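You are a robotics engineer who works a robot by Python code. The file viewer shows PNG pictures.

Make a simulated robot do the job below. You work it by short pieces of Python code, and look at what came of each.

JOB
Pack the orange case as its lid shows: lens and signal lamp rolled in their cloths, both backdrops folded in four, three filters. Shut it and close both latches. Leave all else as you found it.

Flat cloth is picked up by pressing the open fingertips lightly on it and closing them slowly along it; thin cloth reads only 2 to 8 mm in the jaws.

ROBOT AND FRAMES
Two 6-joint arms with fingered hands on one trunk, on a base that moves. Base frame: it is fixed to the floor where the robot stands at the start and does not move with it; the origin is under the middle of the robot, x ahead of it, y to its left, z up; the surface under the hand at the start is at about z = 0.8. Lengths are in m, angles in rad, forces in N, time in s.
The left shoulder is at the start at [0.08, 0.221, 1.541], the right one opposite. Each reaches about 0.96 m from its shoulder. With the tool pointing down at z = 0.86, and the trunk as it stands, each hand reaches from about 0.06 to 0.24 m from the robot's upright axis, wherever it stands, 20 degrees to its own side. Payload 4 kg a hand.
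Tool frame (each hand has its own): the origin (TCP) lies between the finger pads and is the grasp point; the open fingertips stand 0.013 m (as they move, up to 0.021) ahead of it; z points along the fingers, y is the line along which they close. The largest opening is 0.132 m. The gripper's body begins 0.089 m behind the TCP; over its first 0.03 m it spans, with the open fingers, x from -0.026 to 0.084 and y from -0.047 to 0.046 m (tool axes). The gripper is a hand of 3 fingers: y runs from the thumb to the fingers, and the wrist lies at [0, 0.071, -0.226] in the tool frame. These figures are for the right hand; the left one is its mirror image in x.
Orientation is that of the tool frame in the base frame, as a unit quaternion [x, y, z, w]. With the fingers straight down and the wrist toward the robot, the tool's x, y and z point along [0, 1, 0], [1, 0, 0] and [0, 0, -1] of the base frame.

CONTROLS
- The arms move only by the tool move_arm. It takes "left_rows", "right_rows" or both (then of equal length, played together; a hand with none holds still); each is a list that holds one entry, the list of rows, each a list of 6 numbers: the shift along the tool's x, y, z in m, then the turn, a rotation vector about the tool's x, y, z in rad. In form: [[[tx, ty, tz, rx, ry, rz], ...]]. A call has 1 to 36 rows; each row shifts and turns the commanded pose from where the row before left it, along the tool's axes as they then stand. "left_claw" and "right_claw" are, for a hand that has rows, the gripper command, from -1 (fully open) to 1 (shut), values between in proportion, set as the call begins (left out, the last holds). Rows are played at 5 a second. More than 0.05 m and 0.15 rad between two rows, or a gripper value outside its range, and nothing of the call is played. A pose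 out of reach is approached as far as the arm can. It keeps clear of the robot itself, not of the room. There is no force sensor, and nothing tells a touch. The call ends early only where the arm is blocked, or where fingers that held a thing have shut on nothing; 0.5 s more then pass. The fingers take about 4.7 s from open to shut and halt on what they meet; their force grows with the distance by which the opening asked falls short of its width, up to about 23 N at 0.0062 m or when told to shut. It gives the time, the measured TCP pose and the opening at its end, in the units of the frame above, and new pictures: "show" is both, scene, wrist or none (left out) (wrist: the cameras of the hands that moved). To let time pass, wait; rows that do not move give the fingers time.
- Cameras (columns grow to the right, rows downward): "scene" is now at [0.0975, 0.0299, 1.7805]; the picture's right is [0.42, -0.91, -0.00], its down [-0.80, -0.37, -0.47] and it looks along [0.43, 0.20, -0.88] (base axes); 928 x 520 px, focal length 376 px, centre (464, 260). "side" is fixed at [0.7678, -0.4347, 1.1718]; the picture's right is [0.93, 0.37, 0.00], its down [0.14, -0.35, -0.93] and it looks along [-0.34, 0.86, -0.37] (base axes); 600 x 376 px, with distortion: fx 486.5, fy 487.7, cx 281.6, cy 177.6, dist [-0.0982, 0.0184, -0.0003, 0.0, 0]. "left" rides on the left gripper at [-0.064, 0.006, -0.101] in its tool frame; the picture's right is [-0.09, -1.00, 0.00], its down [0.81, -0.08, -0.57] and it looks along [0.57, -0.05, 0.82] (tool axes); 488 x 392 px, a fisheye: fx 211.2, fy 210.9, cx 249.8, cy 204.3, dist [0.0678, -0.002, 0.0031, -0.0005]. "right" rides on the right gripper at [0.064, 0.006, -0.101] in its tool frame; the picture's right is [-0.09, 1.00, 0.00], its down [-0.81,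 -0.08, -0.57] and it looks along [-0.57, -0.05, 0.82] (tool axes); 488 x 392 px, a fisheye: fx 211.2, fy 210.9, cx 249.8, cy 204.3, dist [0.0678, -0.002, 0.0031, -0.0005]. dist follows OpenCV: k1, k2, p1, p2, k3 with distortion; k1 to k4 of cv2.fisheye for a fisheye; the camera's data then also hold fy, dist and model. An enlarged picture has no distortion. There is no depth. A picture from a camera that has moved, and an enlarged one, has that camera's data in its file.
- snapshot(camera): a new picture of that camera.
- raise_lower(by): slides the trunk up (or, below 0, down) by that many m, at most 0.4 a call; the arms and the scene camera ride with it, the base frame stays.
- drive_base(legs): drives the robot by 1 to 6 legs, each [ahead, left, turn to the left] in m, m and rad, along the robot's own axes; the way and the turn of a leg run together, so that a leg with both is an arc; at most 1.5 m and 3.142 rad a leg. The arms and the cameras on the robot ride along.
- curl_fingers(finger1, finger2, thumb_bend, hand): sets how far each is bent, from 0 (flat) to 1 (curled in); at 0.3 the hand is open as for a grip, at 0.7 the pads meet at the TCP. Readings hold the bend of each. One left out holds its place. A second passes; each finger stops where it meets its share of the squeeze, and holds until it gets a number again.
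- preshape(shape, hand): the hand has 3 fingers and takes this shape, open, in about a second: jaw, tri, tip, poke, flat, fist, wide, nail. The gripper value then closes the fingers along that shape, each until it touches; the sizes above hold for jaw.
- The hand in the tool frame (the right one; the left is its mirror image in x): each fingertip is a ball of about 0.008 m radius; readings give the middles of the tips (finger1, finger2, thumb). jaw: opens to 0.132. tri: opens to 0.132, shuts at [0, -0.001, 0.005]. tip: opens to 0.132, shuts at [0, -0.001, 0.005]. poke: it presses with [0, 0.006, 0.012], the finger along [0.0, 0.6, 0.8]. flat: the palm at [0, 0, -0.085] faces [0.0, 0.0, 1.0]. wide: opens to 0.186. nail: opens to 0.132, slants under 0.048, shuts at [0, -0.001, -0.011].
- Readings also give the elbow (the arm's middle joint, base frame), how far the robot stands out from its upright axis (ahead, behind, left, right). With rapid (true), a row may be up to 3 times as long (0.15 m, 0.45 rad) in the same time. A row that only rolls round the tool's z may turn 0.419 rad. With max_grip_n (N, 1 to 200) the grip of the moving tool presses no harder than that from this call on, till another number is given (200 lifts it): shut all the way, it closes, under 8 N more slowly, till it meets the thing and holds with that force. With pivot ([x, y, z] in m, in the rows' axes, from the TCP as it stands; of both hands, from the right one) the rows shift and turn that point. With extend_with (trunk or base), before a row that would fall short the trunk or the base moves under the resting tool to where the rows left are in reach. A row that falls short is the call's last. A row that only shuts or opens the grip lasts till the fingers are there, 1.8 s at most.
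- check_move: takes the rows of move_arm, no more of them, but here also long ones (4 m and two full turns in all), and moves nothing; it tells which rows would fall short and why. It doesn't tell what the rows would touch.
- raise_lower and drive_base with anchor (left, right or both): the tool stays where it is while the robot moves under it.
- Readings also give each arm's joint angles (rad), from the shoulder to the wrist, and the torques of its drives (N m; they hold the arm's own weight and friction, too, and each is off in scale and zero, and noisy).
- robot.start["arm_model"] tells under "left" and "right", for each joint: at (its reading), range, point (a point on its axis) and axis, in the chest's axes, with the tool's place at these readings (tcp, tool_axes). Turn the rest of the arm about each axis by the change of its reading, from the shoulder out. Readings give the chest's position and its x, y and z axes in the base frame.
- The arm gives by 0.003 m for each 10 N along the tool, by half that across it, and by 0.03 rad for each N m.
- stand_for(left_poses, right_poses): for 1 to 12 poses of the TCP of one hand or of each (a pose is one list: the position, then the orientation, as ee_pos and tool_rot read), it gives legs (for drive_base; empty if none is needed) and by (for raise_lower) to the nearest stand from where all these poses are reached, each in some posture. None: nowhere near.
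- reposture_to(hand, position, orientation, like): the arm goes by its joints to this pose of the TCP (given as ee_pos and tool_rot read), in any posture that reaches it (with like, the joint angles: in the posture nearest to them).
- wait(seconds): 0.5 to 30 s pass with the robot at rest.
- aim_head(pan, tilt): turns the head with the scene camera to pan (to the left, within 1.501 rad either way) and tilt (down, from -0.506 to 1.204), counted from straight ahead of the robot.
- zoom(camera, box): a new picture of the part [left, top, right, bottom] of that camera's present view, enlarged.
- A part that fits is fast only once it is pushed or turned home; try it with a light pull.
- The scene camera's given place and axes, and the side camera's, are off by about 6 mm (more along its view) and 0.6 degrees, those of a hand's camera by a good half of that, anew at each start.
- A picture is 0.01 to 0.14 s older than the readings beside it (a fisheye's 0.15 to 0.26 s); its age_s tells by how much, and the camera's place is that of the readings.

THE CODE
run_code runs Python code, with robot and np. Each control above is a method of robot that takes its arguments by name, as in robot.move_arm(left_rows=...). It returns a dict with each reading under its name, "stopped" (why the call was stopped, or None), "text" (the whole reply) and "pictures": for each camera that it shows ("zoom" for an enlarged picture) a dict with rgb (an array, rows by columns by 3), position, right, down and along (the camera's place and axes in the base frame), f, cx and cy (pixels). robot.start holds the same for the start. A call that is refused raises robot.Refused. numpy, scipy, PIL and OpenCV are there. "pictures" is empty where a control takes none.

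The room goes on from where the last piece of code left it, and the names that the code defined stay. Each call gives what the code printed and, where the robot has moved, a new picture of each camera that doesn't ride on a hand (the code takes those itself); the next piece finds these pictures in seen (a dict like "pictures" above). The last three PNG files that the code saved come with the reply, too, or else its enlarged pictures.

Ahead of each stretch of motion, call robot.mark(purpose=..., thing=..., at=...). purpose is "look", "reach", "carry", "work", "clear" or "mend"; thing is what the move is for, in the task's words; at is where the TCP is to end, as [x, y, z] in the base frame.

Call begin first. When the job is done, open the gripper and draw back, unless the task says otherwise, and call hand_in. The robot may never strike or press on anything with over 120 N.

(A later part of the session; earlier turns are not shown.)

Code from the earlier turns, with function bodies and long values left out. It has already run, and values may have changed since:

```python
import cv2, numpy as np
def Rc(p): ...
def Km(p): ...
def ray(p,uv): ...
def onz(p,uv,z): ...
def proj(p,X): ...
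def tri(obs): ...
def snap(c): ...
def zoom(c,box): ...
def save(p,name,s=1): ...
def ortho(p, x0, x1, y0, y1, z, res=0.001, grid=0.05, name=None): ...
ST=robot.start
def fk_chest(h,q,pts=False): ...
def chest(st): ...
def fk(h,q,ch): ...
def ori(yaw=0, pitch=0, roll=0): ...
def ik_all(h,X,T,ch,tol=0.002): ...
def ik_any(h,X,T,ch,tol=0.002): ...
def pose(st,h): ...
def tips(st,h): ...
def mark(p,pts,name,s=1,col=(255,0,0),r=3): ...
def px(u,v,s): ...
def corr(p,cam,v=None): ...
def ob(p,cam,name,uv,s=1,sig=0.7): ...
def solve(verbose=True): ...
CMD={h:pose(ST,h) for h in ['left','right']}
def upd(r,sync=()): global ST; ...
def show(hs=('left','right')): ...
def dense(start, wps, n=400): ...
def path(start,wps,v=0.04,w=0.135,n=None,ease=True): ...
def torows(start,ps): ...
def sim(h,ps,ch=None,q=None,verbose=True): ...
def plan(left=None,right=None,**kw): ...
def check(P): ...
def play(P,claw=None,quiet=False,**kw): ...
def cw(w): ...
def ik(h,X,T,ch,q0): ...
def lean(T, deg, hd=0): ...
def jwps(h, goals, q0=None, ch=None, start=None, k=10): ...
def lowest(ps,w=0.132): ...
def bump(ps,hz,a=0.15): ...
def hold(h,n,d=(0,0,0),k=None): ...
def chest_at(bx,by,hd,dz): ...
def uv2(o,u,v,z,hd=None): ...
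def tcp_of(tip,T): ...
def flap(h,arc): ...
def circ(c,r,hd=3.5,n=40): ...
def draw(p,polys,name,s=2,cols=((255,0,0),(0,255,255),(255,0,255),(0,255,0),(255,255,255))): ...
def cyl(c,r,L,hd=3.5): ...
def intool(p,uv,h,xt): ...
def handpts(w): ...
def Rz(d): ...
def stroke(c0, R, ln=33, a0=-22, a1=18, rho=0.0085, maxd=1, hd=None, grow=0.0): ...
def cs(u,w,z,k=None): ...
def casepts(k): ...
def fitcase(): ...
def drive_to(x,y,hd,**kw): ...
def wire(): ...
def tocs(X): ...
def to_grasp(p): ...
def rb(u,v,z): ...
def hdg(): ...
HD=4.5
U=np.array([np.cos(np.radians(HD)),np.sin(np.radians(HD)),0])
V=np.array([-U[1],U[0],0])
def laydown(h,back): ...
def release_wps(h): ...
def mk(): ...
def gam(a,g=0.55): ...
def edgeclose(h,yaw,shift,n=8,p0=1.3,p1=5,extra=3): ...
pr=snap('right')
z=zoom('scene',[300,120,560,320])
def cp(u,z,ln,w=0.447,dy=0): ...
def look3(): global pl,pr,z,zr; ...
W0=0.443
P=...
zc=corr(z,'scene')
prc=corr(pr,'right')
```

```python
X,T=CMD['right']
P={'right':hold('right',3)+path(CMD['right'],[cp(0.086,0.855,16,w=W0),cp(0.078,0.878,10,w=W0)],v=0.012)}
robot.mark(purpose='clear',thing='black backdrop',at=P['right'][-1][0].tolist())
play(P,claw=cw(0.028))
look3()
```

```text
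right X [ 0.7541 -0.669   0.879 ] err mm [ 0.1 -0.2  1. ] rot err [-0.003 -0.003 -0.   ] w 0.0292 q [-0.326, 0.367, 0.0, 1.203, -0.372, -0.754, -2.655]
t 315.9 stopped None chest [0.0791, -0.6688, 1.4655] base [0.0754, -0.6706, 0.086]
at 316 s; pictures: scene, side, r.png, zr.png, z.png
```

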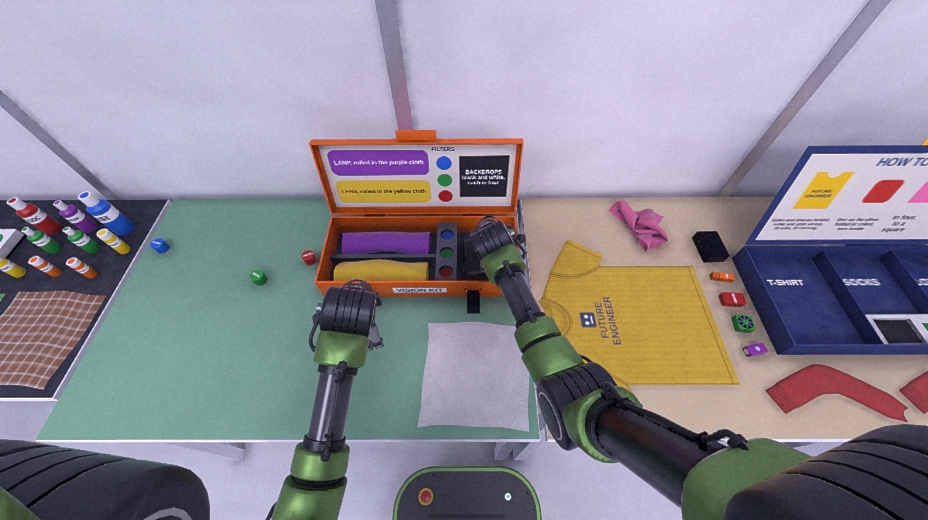

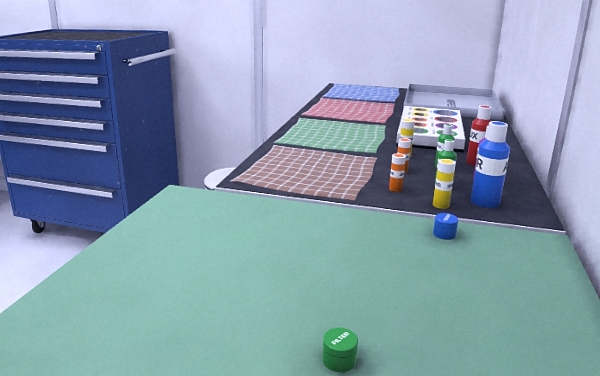

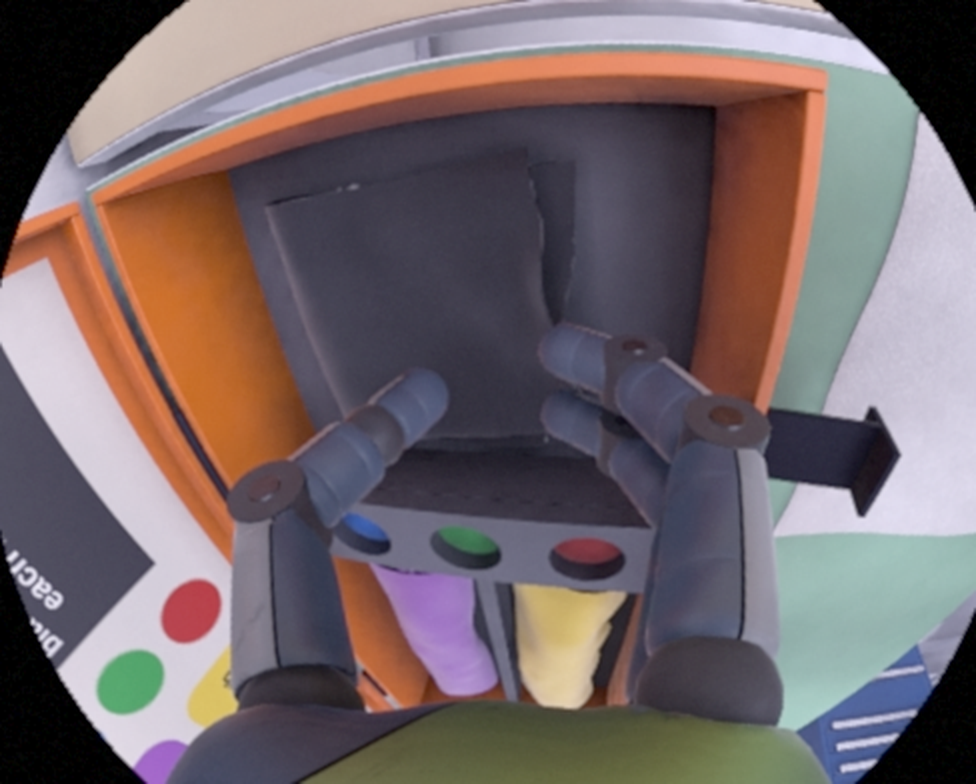

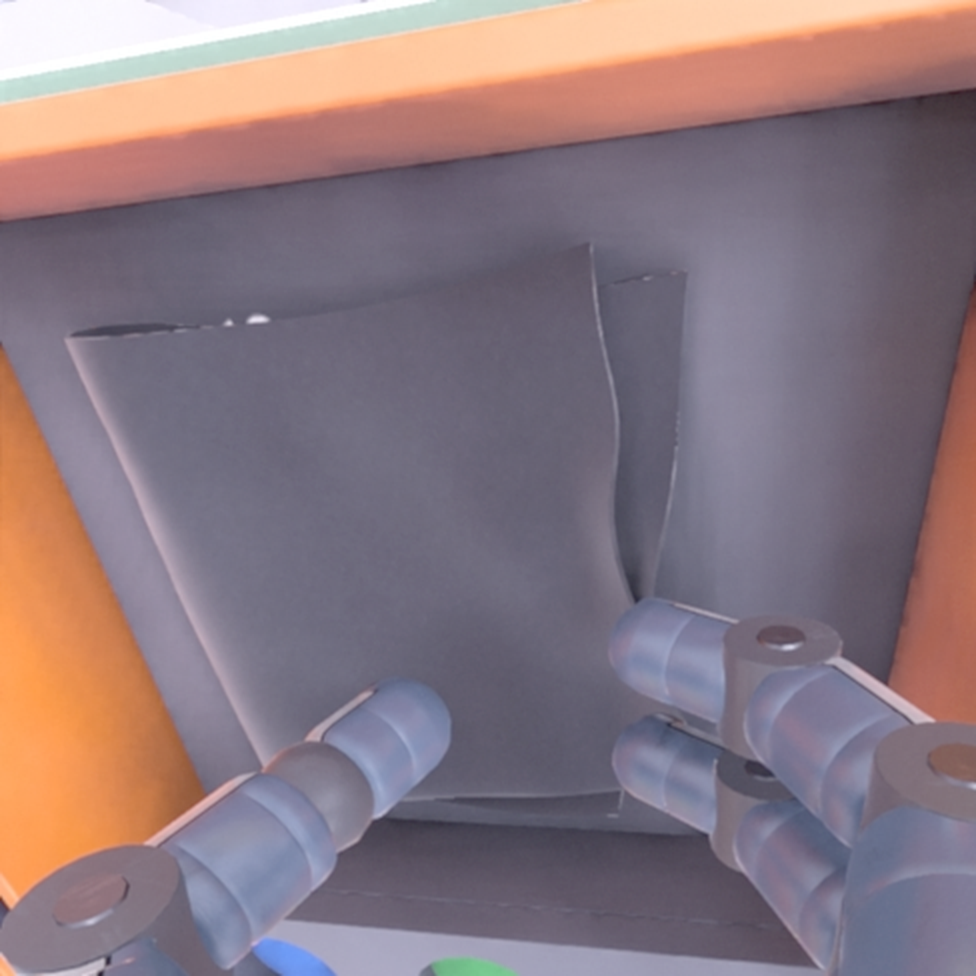

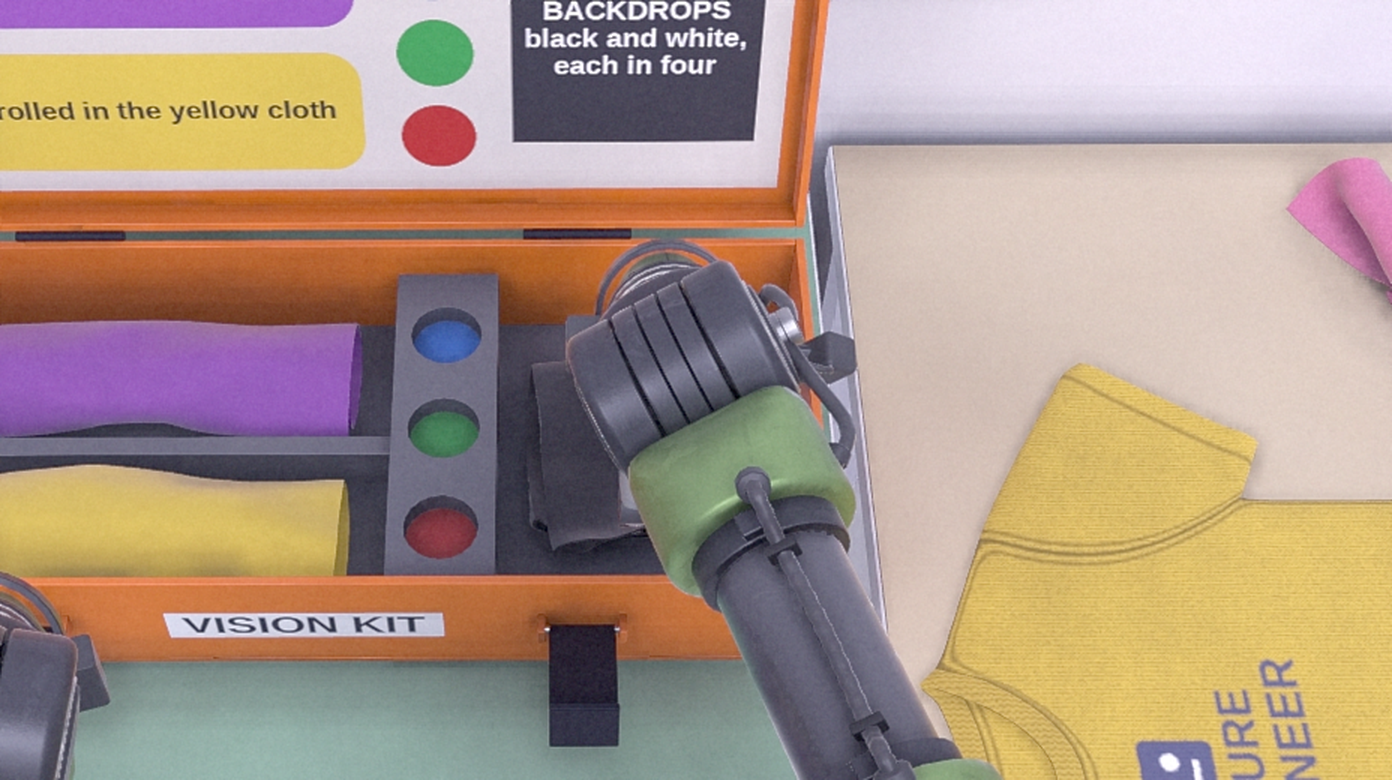

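```python
z=zoom('scene',[400,305,560,445]);zc=corr(z,'scene')
ortho(zc,0.30,0.63,-0.82,-0.49,0.802,0.0004,grid=0.05,name='o.png')
```

```text
at 316 s; pictures: o.png
```

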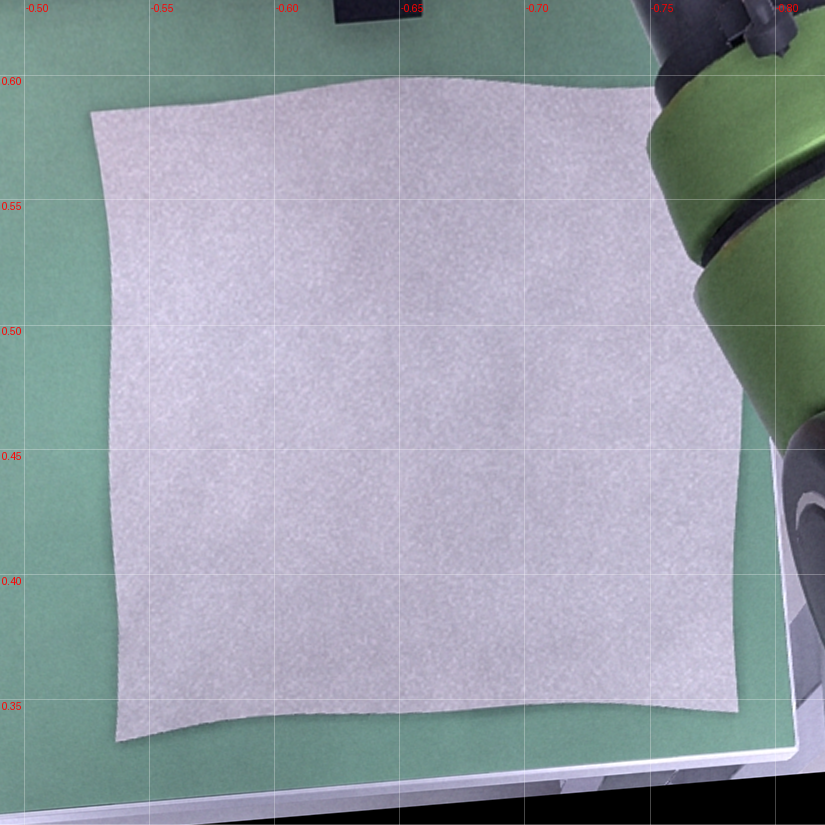

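```python
WC=(0.468,-0.658);WH=2.7;TW=ori(180+WH)
GL=uv2(WC,0,0.082,0.814,WH);GR=uv2(WC,0,-0.082,0.814,WH)
wr=[cp(0.068,0.915,8,w=0.445),(cs(0.0,0.458,0.935),lean(ori(184),4,4)),(np.array([0.56,-0.725,0.915]),TW),(GR+[0.012,0,0.055],TW),(GR+[0,0,0.022],TW)]
wl=[(np.array([0.475,-0.52,0.91]),ori(191)),(GL+[0,0.006,0.052],TW),(GL+[0,0,0.022],TW)]
P=plan(left=wl,right=wr,v=0.035)
for h in P: sim(h,P[h])
t=robot.check_move(**{h+'_rows':[torows(CMD[h],P[h][:36])] for h in P})['text'];print(t[:200]);assert t.startswith('every')
robot.mark(purpose='reach',thing='white backdrop',at=GR.tolist())
play(P,claw=cw(0.038))
pr=snap('right');pl=snap('left');prc=corr(pr,'right');plc=corr(pl,'left')
ortho(prc,0.30,0.63,-0.82,-0.62,0.802,0.0004,grid=0.05,name='o.png');ortho(plc,0.30,0.63,-0.70,-0.50,0.802,0.0004,grid=0.05,name='o2.png')
z=zoom('scene',[430,190,540,300]);save(gam(z['rgb'],0.6),'z.png',1.5)
```

```text
left 12 rows; max err 0.0000 at 3 
 qmin [-0.57 -0.25  0.    1.83 -0.4  -1.29 -2.71] qmax [-0.16 -0.21  0.    2.13 -0.29 -1.   -2.5 ] 
 qend [-0.57 -0.24  0.    1.83 -0.4  -1.   -2.5 ] lowest elbow [ 0.09 -0.44  1.09]
right 12 rows; max err 0.0000 at 3 
 qmin [-0.47 -0.3   0.    1.23 -0.38 -1.18 -2.76] qmax [-0.32  0.38  0.    1.97 -0.27 -0.8  -2.52] 
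 qend [-0.47 -0.3   0.    1.88 -0.38 -0.98 -2.52] lowest elbow [ 0.17 -0.88  1.09]
every row is in reach
left fingertips at the last pose, as now bent (base frame): [[0.436, -0.564, 0.831], [0.437, -0.588, 0.831], [0.492, -0.574, 0.832]]
right fingertips at the last pose, as now ben
left X [ 0.4631 -0.5749  0.8359] err mm [-1.   1.2 -0.1] rot err [0.    0.    0.001] w 0.0376 q [-0.574, -0.246, 0.0, 1.838, -0.4, -1.004, -2.492]
right X [ 0.4716 -0.7391  0.8362] err mm [-0.3  0.8  0.2] rot err [-0.001 -0.004 -0.002] w 0.0388 q [-0.476, -0.307, 0.0, 1.887, -0.396, -0.984, -2.506]
t 319.7 stopped None chest [0.0775, -0.6696, 1.4655] base [0.0754, -0.6706, 0.086]
at 320 s; pictures: scene, side, o.png, o2.png, z.png
```

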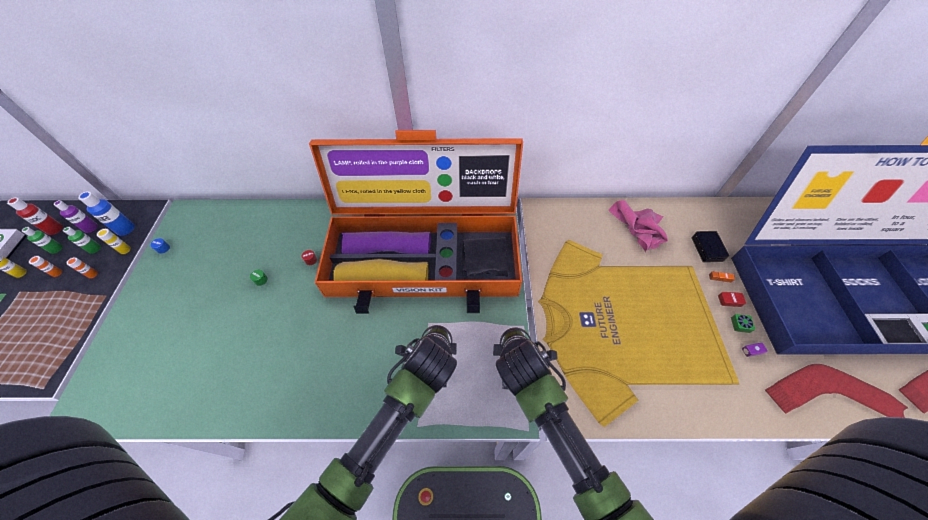

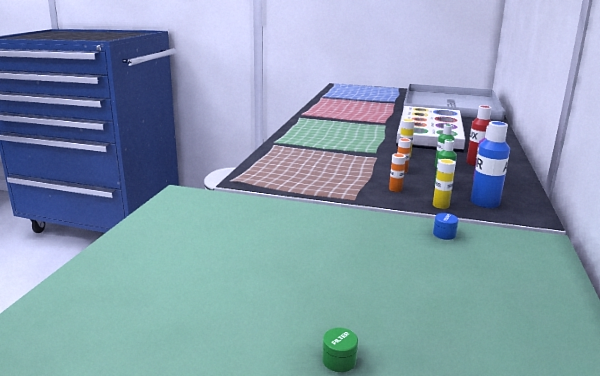

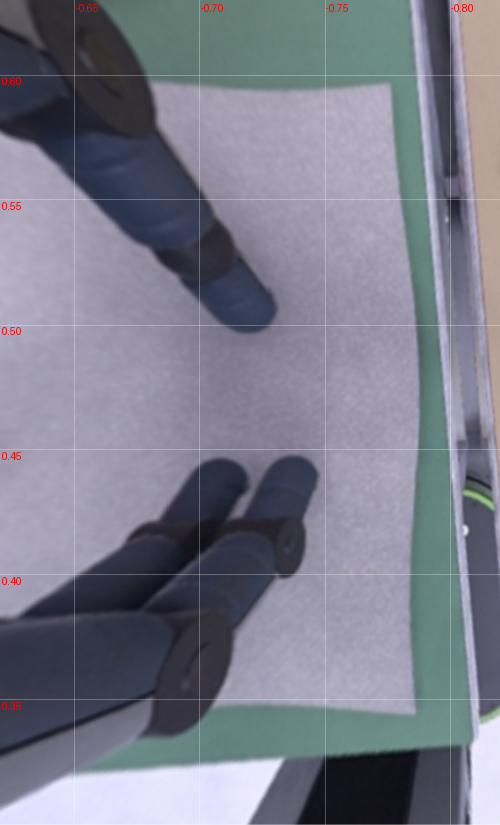

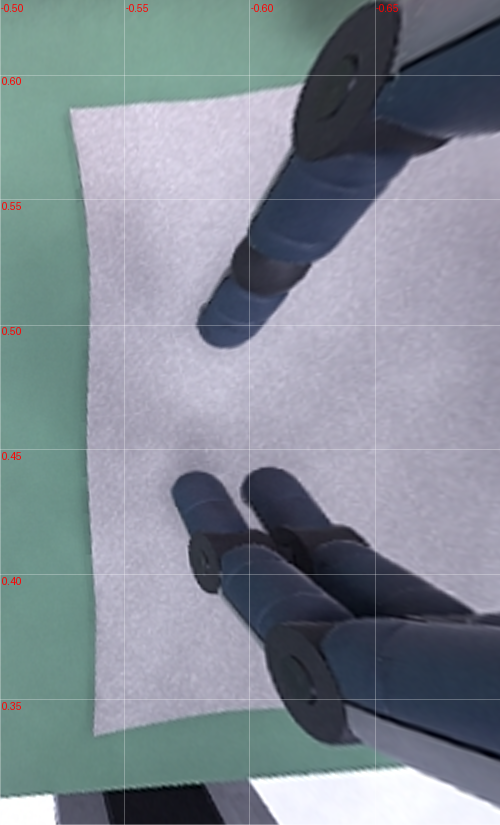

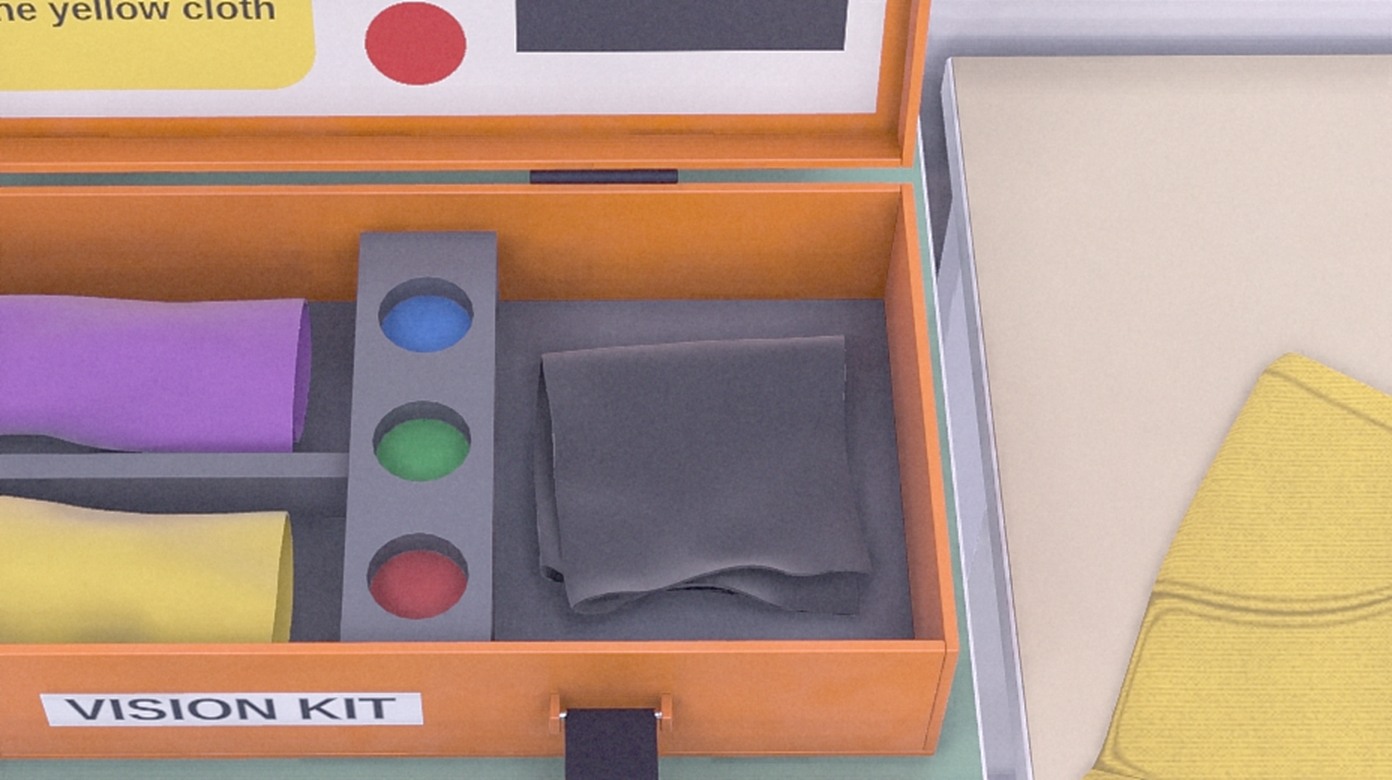

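```python
P=plan(left=[(GL+[0.001,-0.001,0],TW)],right=[(GR+[0,-0.001,0],TW)],v=0.009)
play(P)
print(tips(ST,'left'),tips(ST,'right'))
robot.mark(purpose='work',thing='white backdrop',at=GR.tolist())
play({h:hold(h,9,(0,0,-0.001)) for h in('left','right')},claw=1,max_grip_n=15)
print(tips(ST,'left'),tips(ST,'right'))
pr=snap('right');save(pr,'r.png',1.6);pl=snap('left');save(pl,'l.png',1.6)
z=zoom('scene',[400,305,560,445]);save(z,'z.png',1)
```

```text
left X [ 0.4644 -0.576   0.8148] err mm [-0.7  1.1  0.8] rot err [-0.     0.003  0.001] w 0.038 q [-0.574, -0.232, 0.0, 1.765, -0.414, -0.951, -2.466]
right X [ 0.4719 -0.7403  0.815 ] err mm [0.  0.6 1. ] rot err [-0.001 -0.004 -0.002] w 0.0392 q [-0.469, -0.298, 0.0, 1.819, -0.408, -0.927, -2.485]
t 321.5 stopped None chest [0.0769, -0.6696, 1.4656] base [0.0754, -0.6706, 0.086]
[[ 0.4372 -0.5652  0.8101]
 [ 0.4375 -0.5892  0.8094]
 [ 0.4927 -0.5746  0.8109]] [[ 0.4457 -0.7539  0.8105]
 [ 0.4443 -0.7294  0.8099]
 [ 0.4995 -0.7392  0.8106]]
left X [ 0.4653 -0.5764  0.8158] err mm [0.2 0.7 2.8] rot err [ 0.    -0.003  0.001] w 0.0 q [-0.574, -0.232, 0.0, 1.766, -0.417, -0.949, -2.463]
right X [ 0.4726 -0.7397  0.8159] err mm [0.7 1.2 2.9] rot err [-0.001 -0.004 -0.002] w 0.0 q [-0.471, -0.298, 0.0, 1.82, -0.408, -0.925, -2.485]
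t 325.7 stopped None chest [0.0767, -0.6696, 1.4656] base [0.0754, -0.6706, 0.086]
[[ 0.4543 -0.5649  0.8096]
 [ 0.4561 -0.589   0.8093]
 [ 0.4708 -0.5766  0.8111]] [[ 0.4675 -0.7519  0.8097]
 [ 0.4662 -0.7288  0.8096]
 [ 0.4783 -0.7394  0.8114]]
at 326 s; pictures: scene, side, r.png, l.png, z.png
```

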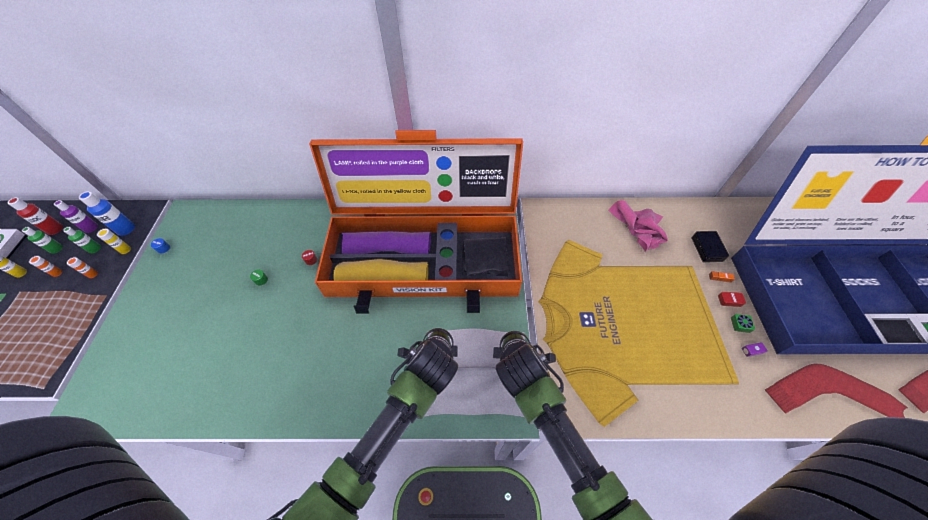

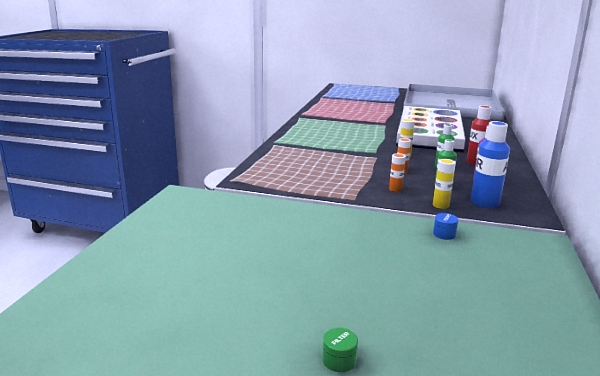

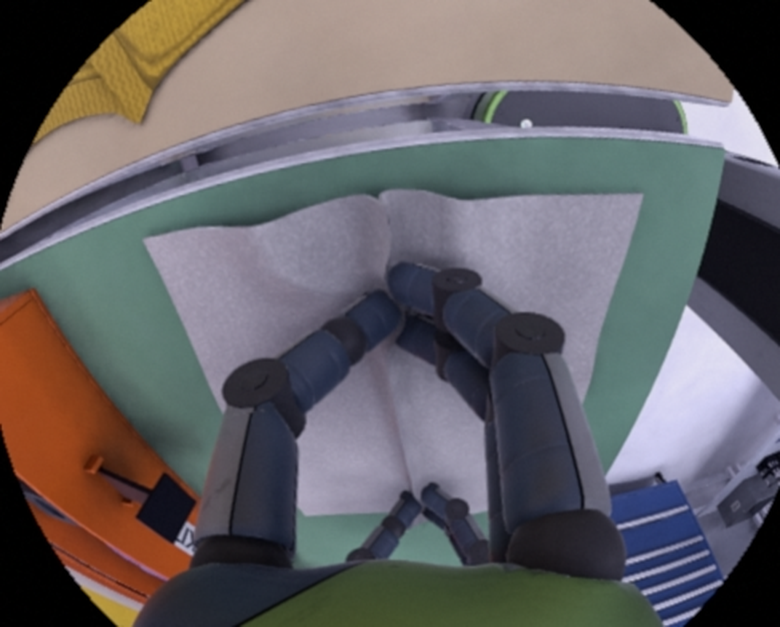

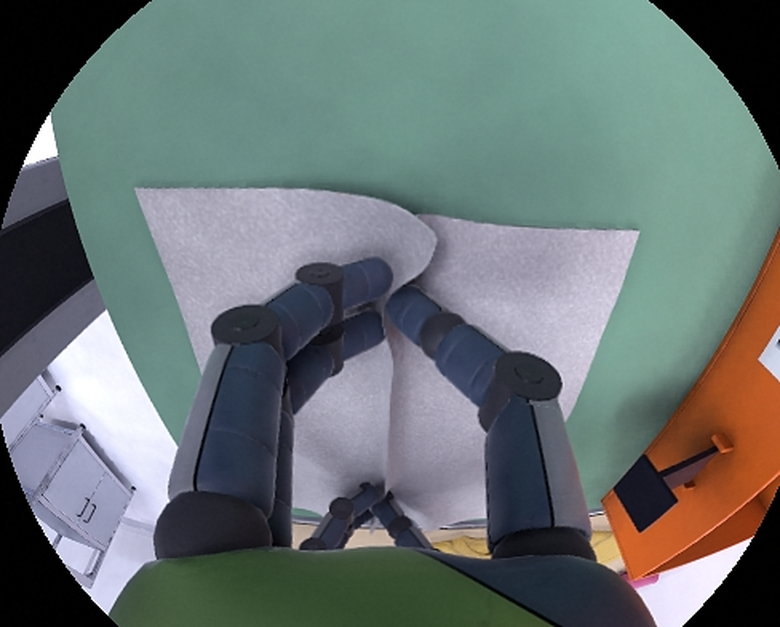

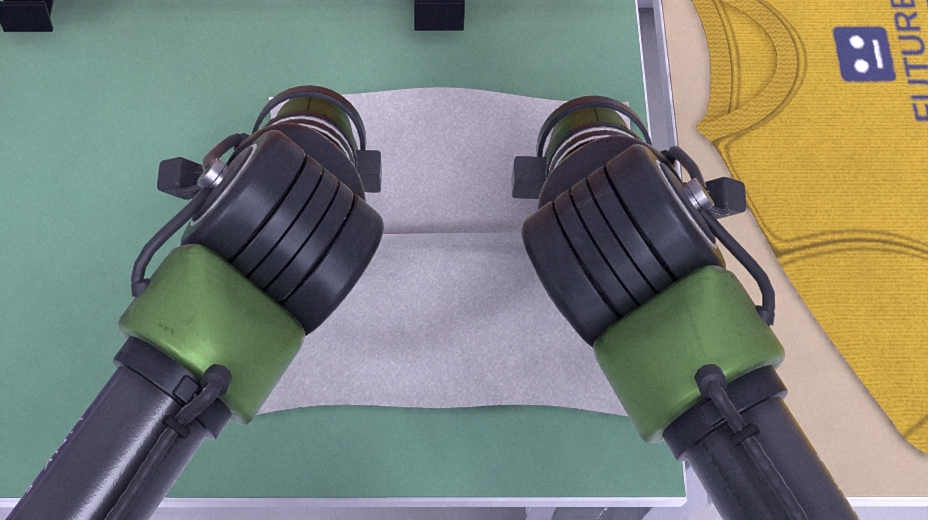

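```python
def pair(c,z,hd): return {'left':(uv2(c,0,0.082,z,hd),ori(180+hd)),'right':(uv2(c,0,-0.082,z,hd),ori(180+hd))}
seq=[pair((0.4685,-0.659),0.85,2.7),pair((0.468,-0.655),0.90,2.9),pair((0.464,-0.638),0.932,3.6),pair((0.456,-0.61),0.939,4.5)]
P=plan(left=[s['left'] for s in seq],right=[s['right'] for s in seq],v=0.017)
for h in P: sim(h,P[h])
print([round(np.linalg.norm(a[0]-b[0]),4) for a,b in zip(P['left'],P['right'])])
robot.mark(purpose='work',thing='white backdrop',at=seq[-1]['right'][0].tolist())
play(P)
pr=snap('right');save(pr,'r.png',1.6);pl=snap('left');save(pl,'l.png',1.6)
z=zoom('scene',[380,305,540,445]);save(z,'z.png',1)
```

```text
left 11 rows; max err 0.0000 at 9 
 qmin [-0.57 -0.3   0.    1.77 -0.4  -1.25 -2.71] qmax [-0.44 -0.23  0.    2.18 -0.28 -0.96 -2.48] 
 qend [-0.44 -0.3   0.    2.18 -0.28 -1.24 -2.71] lowest elbow [ 0.09 -0.42  1.09]
right 11 rows; max err 0.0000 at 6 
 qmin [-0.62 -0.3   0.    1.83 -0.4  -1.32 -2.6 ] qmax [-0.46 -0.23  0.    2.13 -0.35 -0.94 -2.51] 
 qend [-0.62 -0.23  0.    2.12 -0.4  -1.32 -2.53] lowest elbow [ 0.14 -0.91  1.09]
[np.float64(0.164), np.float64(0.164), np.float64(0.164), np.float64(0.164), np.float64(0.164), np.float64(0.1641), np.float64(0.1642), np.float64(0.1643), np.float64(0.1643), np.float64(0.1641), np.float64(0.164)]
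left X [ 0.4493 -0.5271  0.9392] err mm [-0.3  1.2  0.2] rot err [-0.006 -0.003 -0.005] w 0.0 q [-0.44, -0.318, 0.0, 2.197, -0.284, -1.237, -2.709]
right X [ 0.4626 -0.6901  0.9386] err mm [ 0.2  1.6 -0.4] rot err [-0.001 -0.004 -0.005] w 0.0 q [-0.632, -0.236, 0.0, 2.129, -0.414, -1.318, -2.513]
t 328.3 stopped None chest [0.0775, -0.6693, 1.4655] base [0.0754, -0.6706, 0.086]
at 329 s; pictures: scene, side, r.png, l.png, z.png
```

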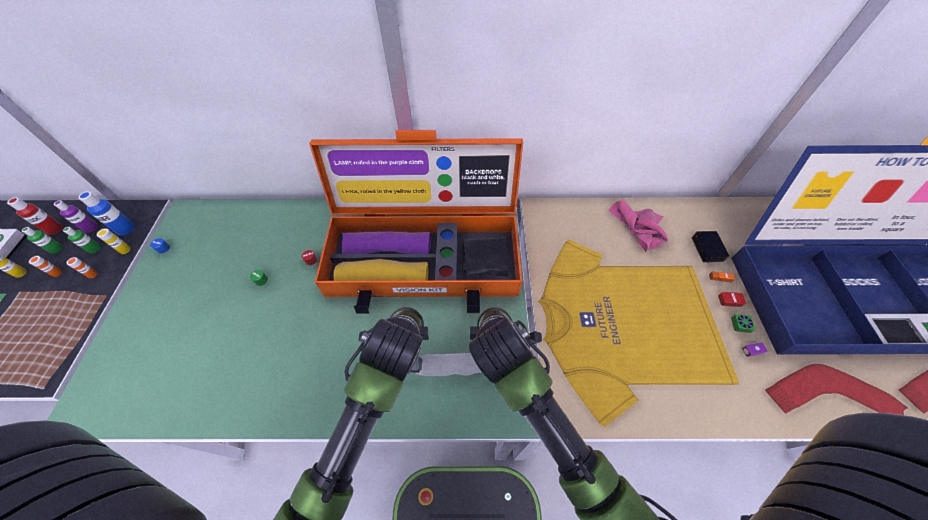

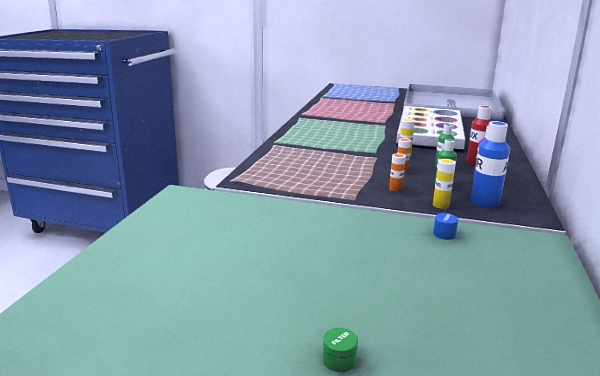

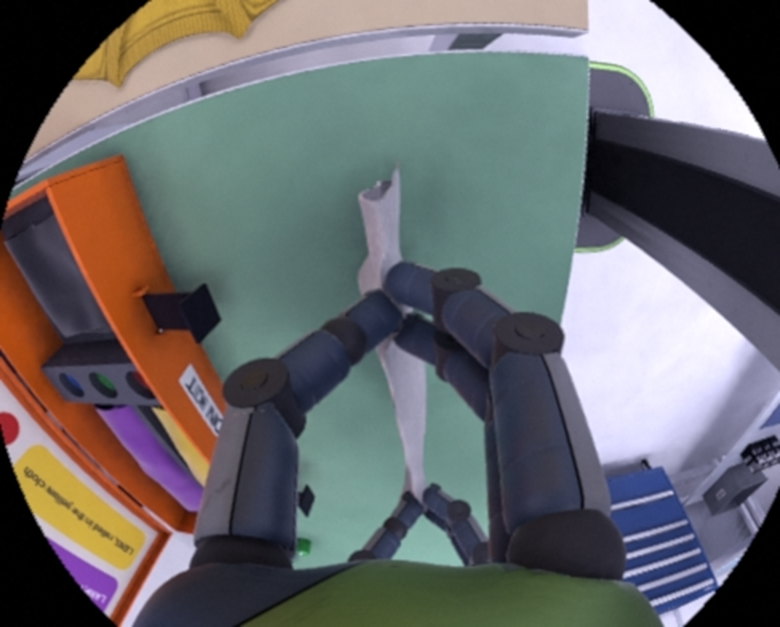

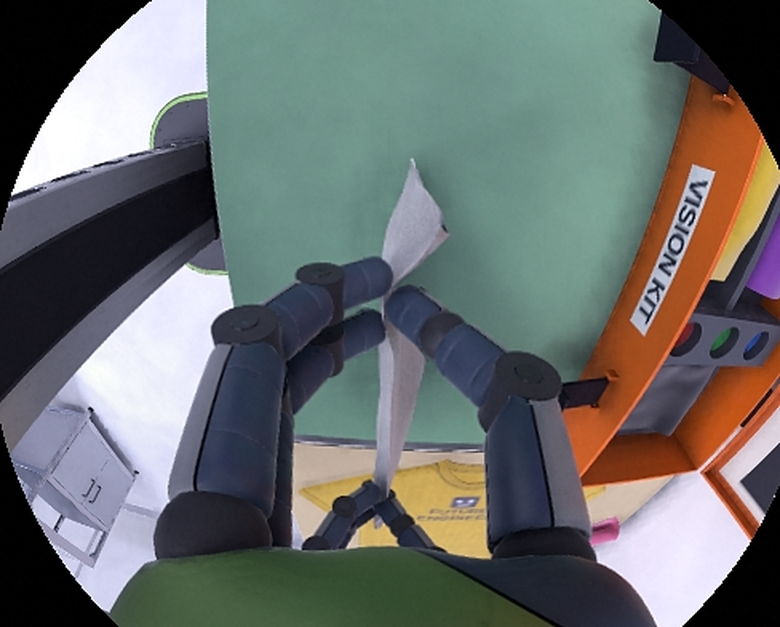

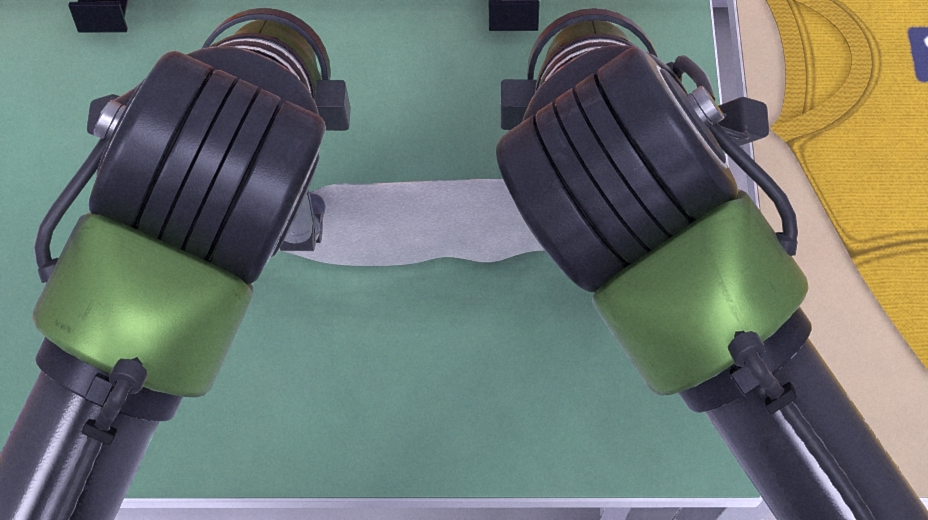

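```python
wl=laydown('left',0.095);wr=laydown('right',0.095)
P={h:path(CMD[h],w[:2],n=6)+path(w[1],w[2:],n=14) for h,w in (('left',wl),('right',wr))}
for h in P: sim(h,P[h])
t=robot.check_move(**{h+'_rows':[torows(CMD[h],P[h][:36])] for h in P})['text'];print(t[:300]);assert t.startswith('every')
robot.mark(purpose='work',thing='white backdrop',at=wr[-1][0].tolist())
play(P)
pr=snap('right');save(pr,'r.png',1.6);pl=snap('left');save(pl,'l.png',1.6)
z=zoom('scene',[380,285,540,425]);save(z,'z.png',1)
```

```text
left 20 rows; max err 0.0000 at 2 
 qmin [-0.66 -0.55  0.    1.36 -0.43 -1.45 -2.89] qmax [-0.26  0.17  0.    2.32 -0.02 -1.2  -2.45] 
 qend [-0.26  0.17  0.    1.36 -0.02 -1.45 -2.89] lowest elbow [ 0.14 -0.44  1.09]
right 20 rows; max err 0.0000 at 3 
 qmin [-0.87 -0.43  0.    1.3  -0.53 -1.45 -2.76] qmax [-0.37  0.22  0.    2.25 -0.03 -1.32 -2.27] 
 qend [-0.37  0.22  0.    1.3  -0.03 -1.43 -2.76] lowest elbow [ 0.17 -0.88  1.09]
every row is in reach
left fingertips at the last pose, as now bent (base frame): [[0.486, -0.512, 0.827], [0.488, -0.536, 0.827], [0.5, -0.523, 0.819]]
right fingertips at the last pose, as now bent (base frame): [[0.505, -0.7, 0.824], [0.503, -0.676, 0.824], [0.514, -0.687, 0.819]]
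left X [ 0.4984 -0.5234  0.8266] err mm [0.1 1.  0.5] rot err [-0.001 -0.    -0.001] w 0.0 q [-0.258, 0.157, 0.0, 1.384, -0.023, -1.456, -2.889]
right X [ 0.5118 -0.6867  0.8263] err mm [0.6 1.2 0.2] rot err [ 0.002 -0.004  0.001] w 0.0 q [-0.375, 0.202, 0.0, 1.325, -0.033, -1.44, -2.758]
t 337.4 stopped None chest [0.0794, -0.6692, 1.4655] base [0.0754, -0.6706, 0.086]
at 338 s; pictures: scene, side, r.png, l.png, z.png
```

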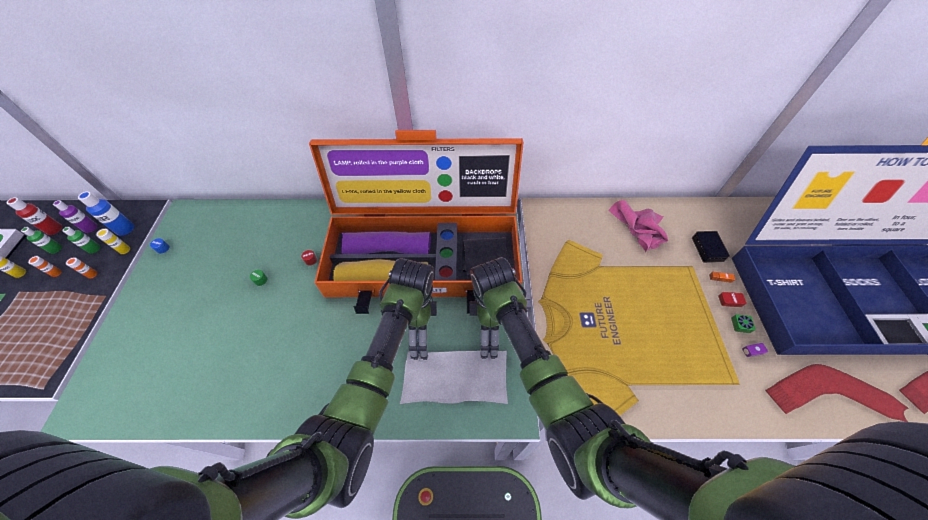

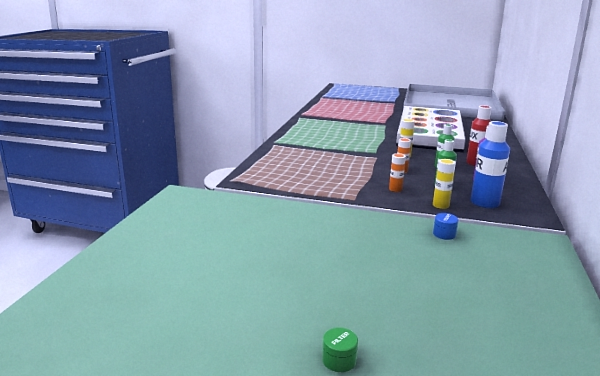

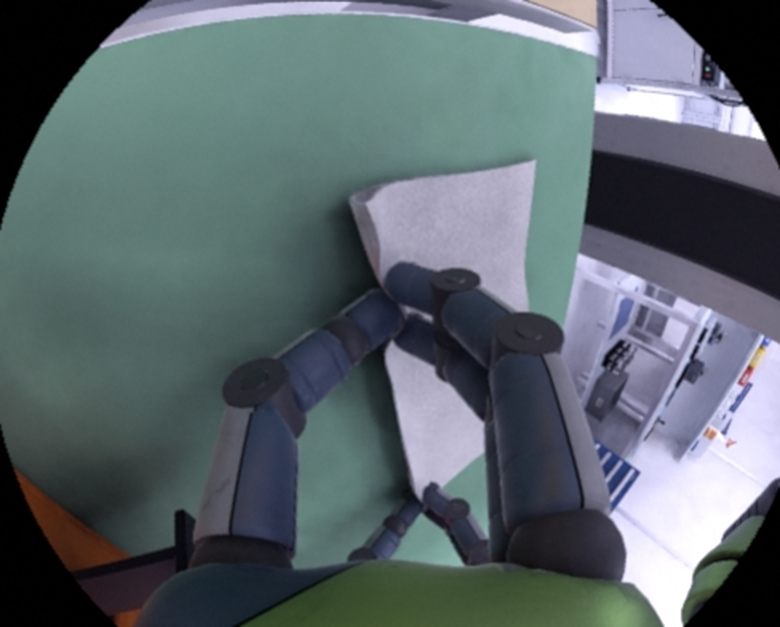

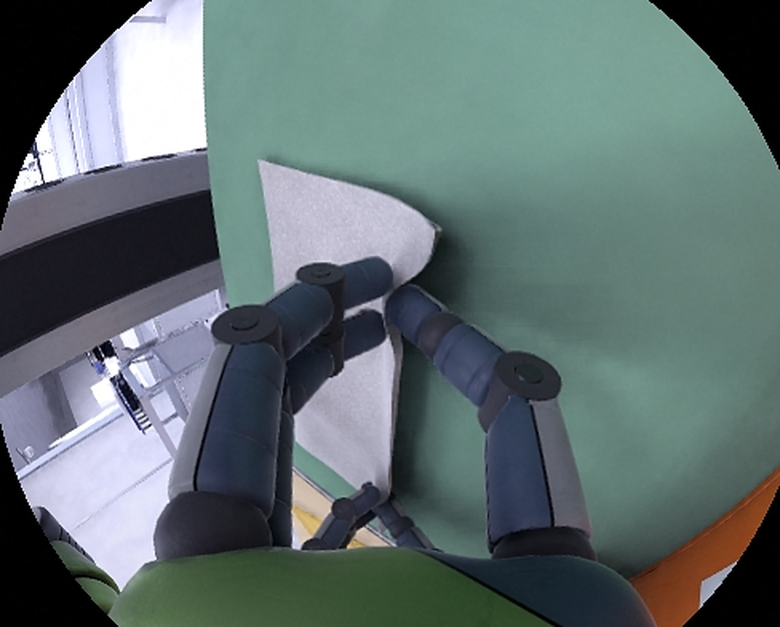

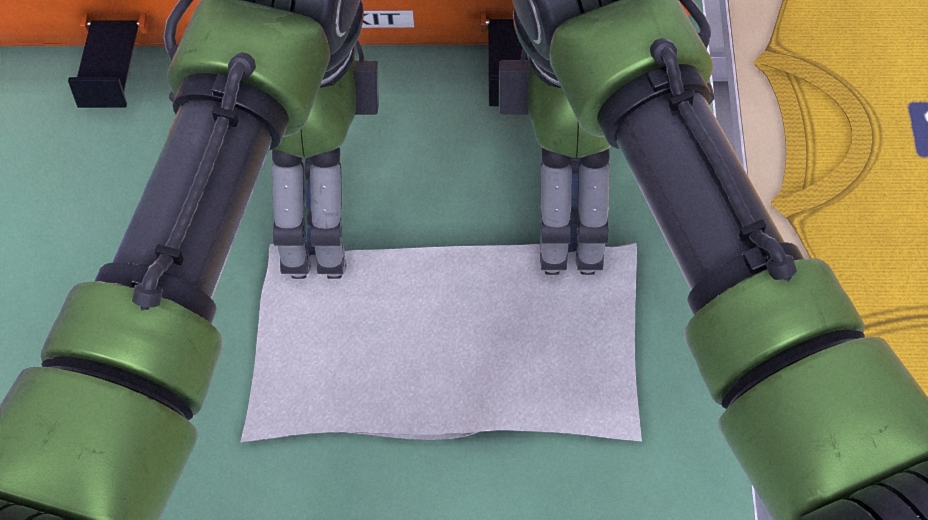

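```python
zz=zoom('scene',[460,335,530,415]);zc=corr(zz,'scene')
ortho(zc,0.37,0.55,-0.77,-0.64,0.803,0.0002,grid=0.01,name='o.png')
prc=corr(pr,'right')
ortho(prc,0.37,0.55,-0.77,-0.64,0.803,0.0002,grid=0.01,name='o2.png')
```

```text
at 338 s; pictures: o.png, o2.png
```

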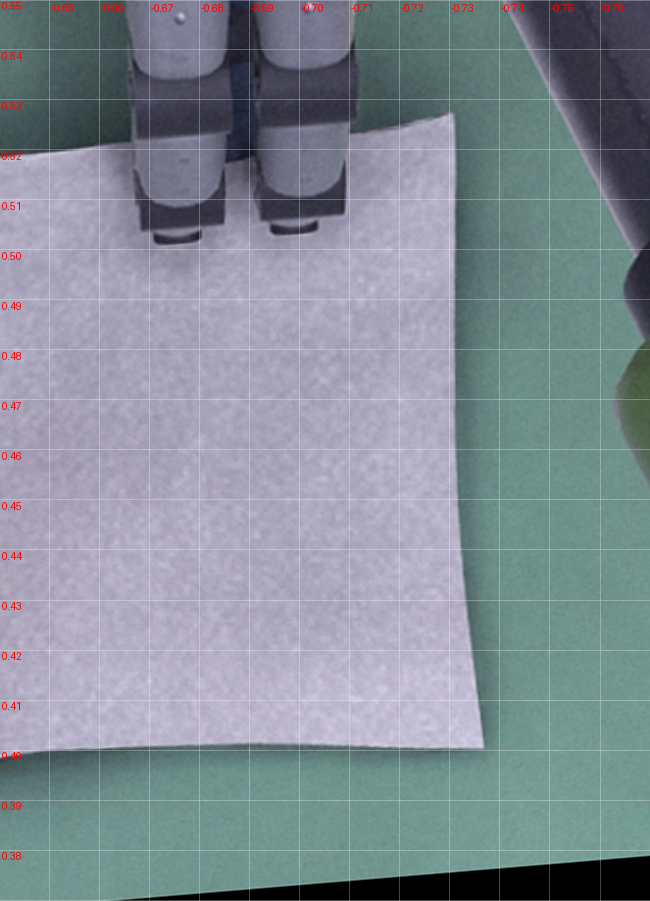

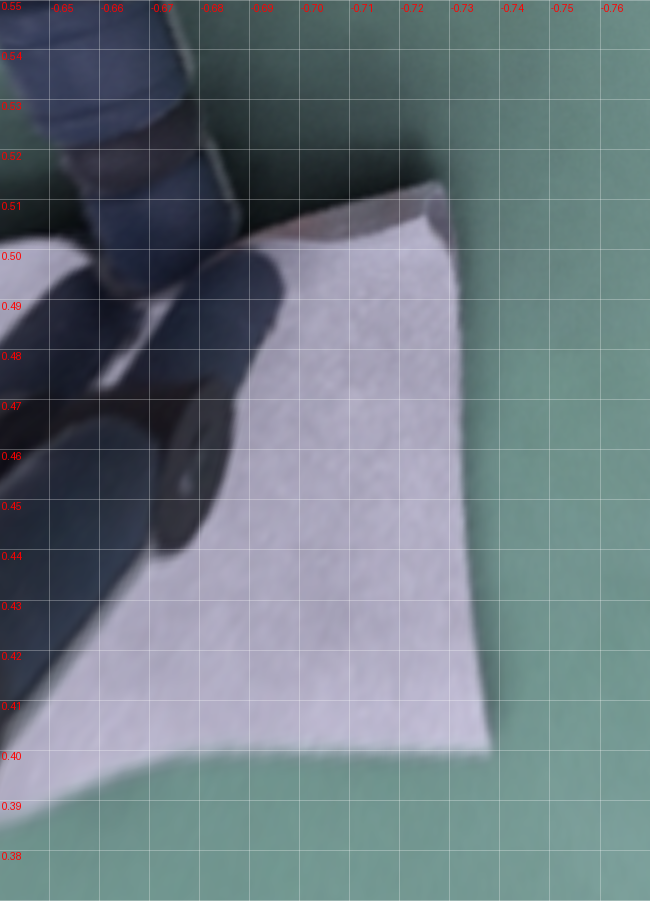

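```python
YW=94;E0=np.array([0.460,-0.7155,0.8134])
def rel2(h,dv):
    X,T=CMD[h]
    return [(X+U*0.025+V*dv+[0,0,0.022],T),(X+U*0.031+V*dv*1.5+[0,0,0.05],lean(T,8,HD))]
def mk():
    wl=rel2('left',0.002)+[(np.array([0.52,-0.50,0.915]),lean(ori(192),-12,HD)),(rb(0.44,0.205,0.95),ori(202))]
    wr=rel2('right',-0.004)+[(np.array([0.522,-0.70,0.89]),lean(ori(172),-13,HD)),(np.array([0.485,-0.708,0.872]),ori(135,2)),(E0+[0,0.001,0.022],ori(YW,3))]
    return plan(left=wl,right=wr,v=0.03,w=0.14)
P=mk()
for h in P: sim(h,P[h])
t=robot.check_move(**{h+'_rows':[torows(CMD[h],P[h][:36])] for h in P})['text'];print(t[:300]);assert t.startswith('every')
robot.mark(purpose='clear',thing='white backdrop',at=[0.54,-0.69,0.88])
play({h:hold(h,3)+P[h][:4] for h in P},claw=cw(0.024),quiet=True)
robot.mark(purpose='reach',thing='white backdrop',at=E0.tolist())
play({h:P[h][4:] for h in P},claw={'left':cw(0.06),'right':cw(0.038)})
print(tips(ST,'right'))
pr=snap('right');save(pr,'r.png',2);prc=corr(pr,'right')
ortho(prc,0.37,0.55,-0.77,-0.64,0.803,0.0002,grid=0.01,name='o2.png')
```

```text
left 16 rows; max err 0.0000 at 3 
 qmin [-0.27 -0.2   0.    1.34 -0.28 -1.49 -2.91] qmax [-0.12  0.23  0.    2.13 -0.02 -1.29 -2.72] 
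 qend [-0.12 -0.2   0.    2.13 -0.28 -1.29 -2.73] lowest elbow [ 0.13 -0.44  1.09]
right 16 rows; max err 0.0000 at 14 
 qmin [-0.61 -0.09  0.    1.29 -0.67 -1.95 -2.79] qmax [-0.35  0.25  0.    1.82 -0.03 -1.44 -1.08] 
 qend [-0.59 -0.05  0.    1.66 -0.56 -1.95 -1.08] lowest elbow [ 0.18 -0.88  1.09]
every row is in reach
left fingertips at the last pose, as now bent (base frame): [[0.483, -0.42, 0.944], [0.492, -0.442, 0.944], [0.501, -0.426, 0.945]]
right fingertips at the last pose, as now bent (base frame): [[0.448, -0.709, 0.83], [0.472, -0.707, 0.83], [0.461, -0.719, 0.83]]
left X [ 0.4957 -0.427   0.9504] err mm [-0.5  1.6  0.4] rot err [ 0.003  0.001 -0.001] w 0.0592 q [-0.124, -0.211, 0.0, 2.145, -0.279, -1.288, -2.731]
right X [ 0.4602 -0.7137  0.8351] err mm [ 0.2  0.8 -0.3] rot err [-0.004 -0.006 -0.004] w 0.0388 q [-0.6, -0.054, 0.0, 1.663, -0.565, -1.958, -1.073]
t 343.4 stopped None chest [0.078, -0.6691, 1.4655] base [0.0754, -0.6706, 0.086]
[[ 0.4463 -0.6873  0.8316]
 [ 0.4698 -0.6861  0.831 ]
 [ 0.4621 -0.7408  0.8291]]
at 343 s; pictures: scene, side, r.png, o2.png
```

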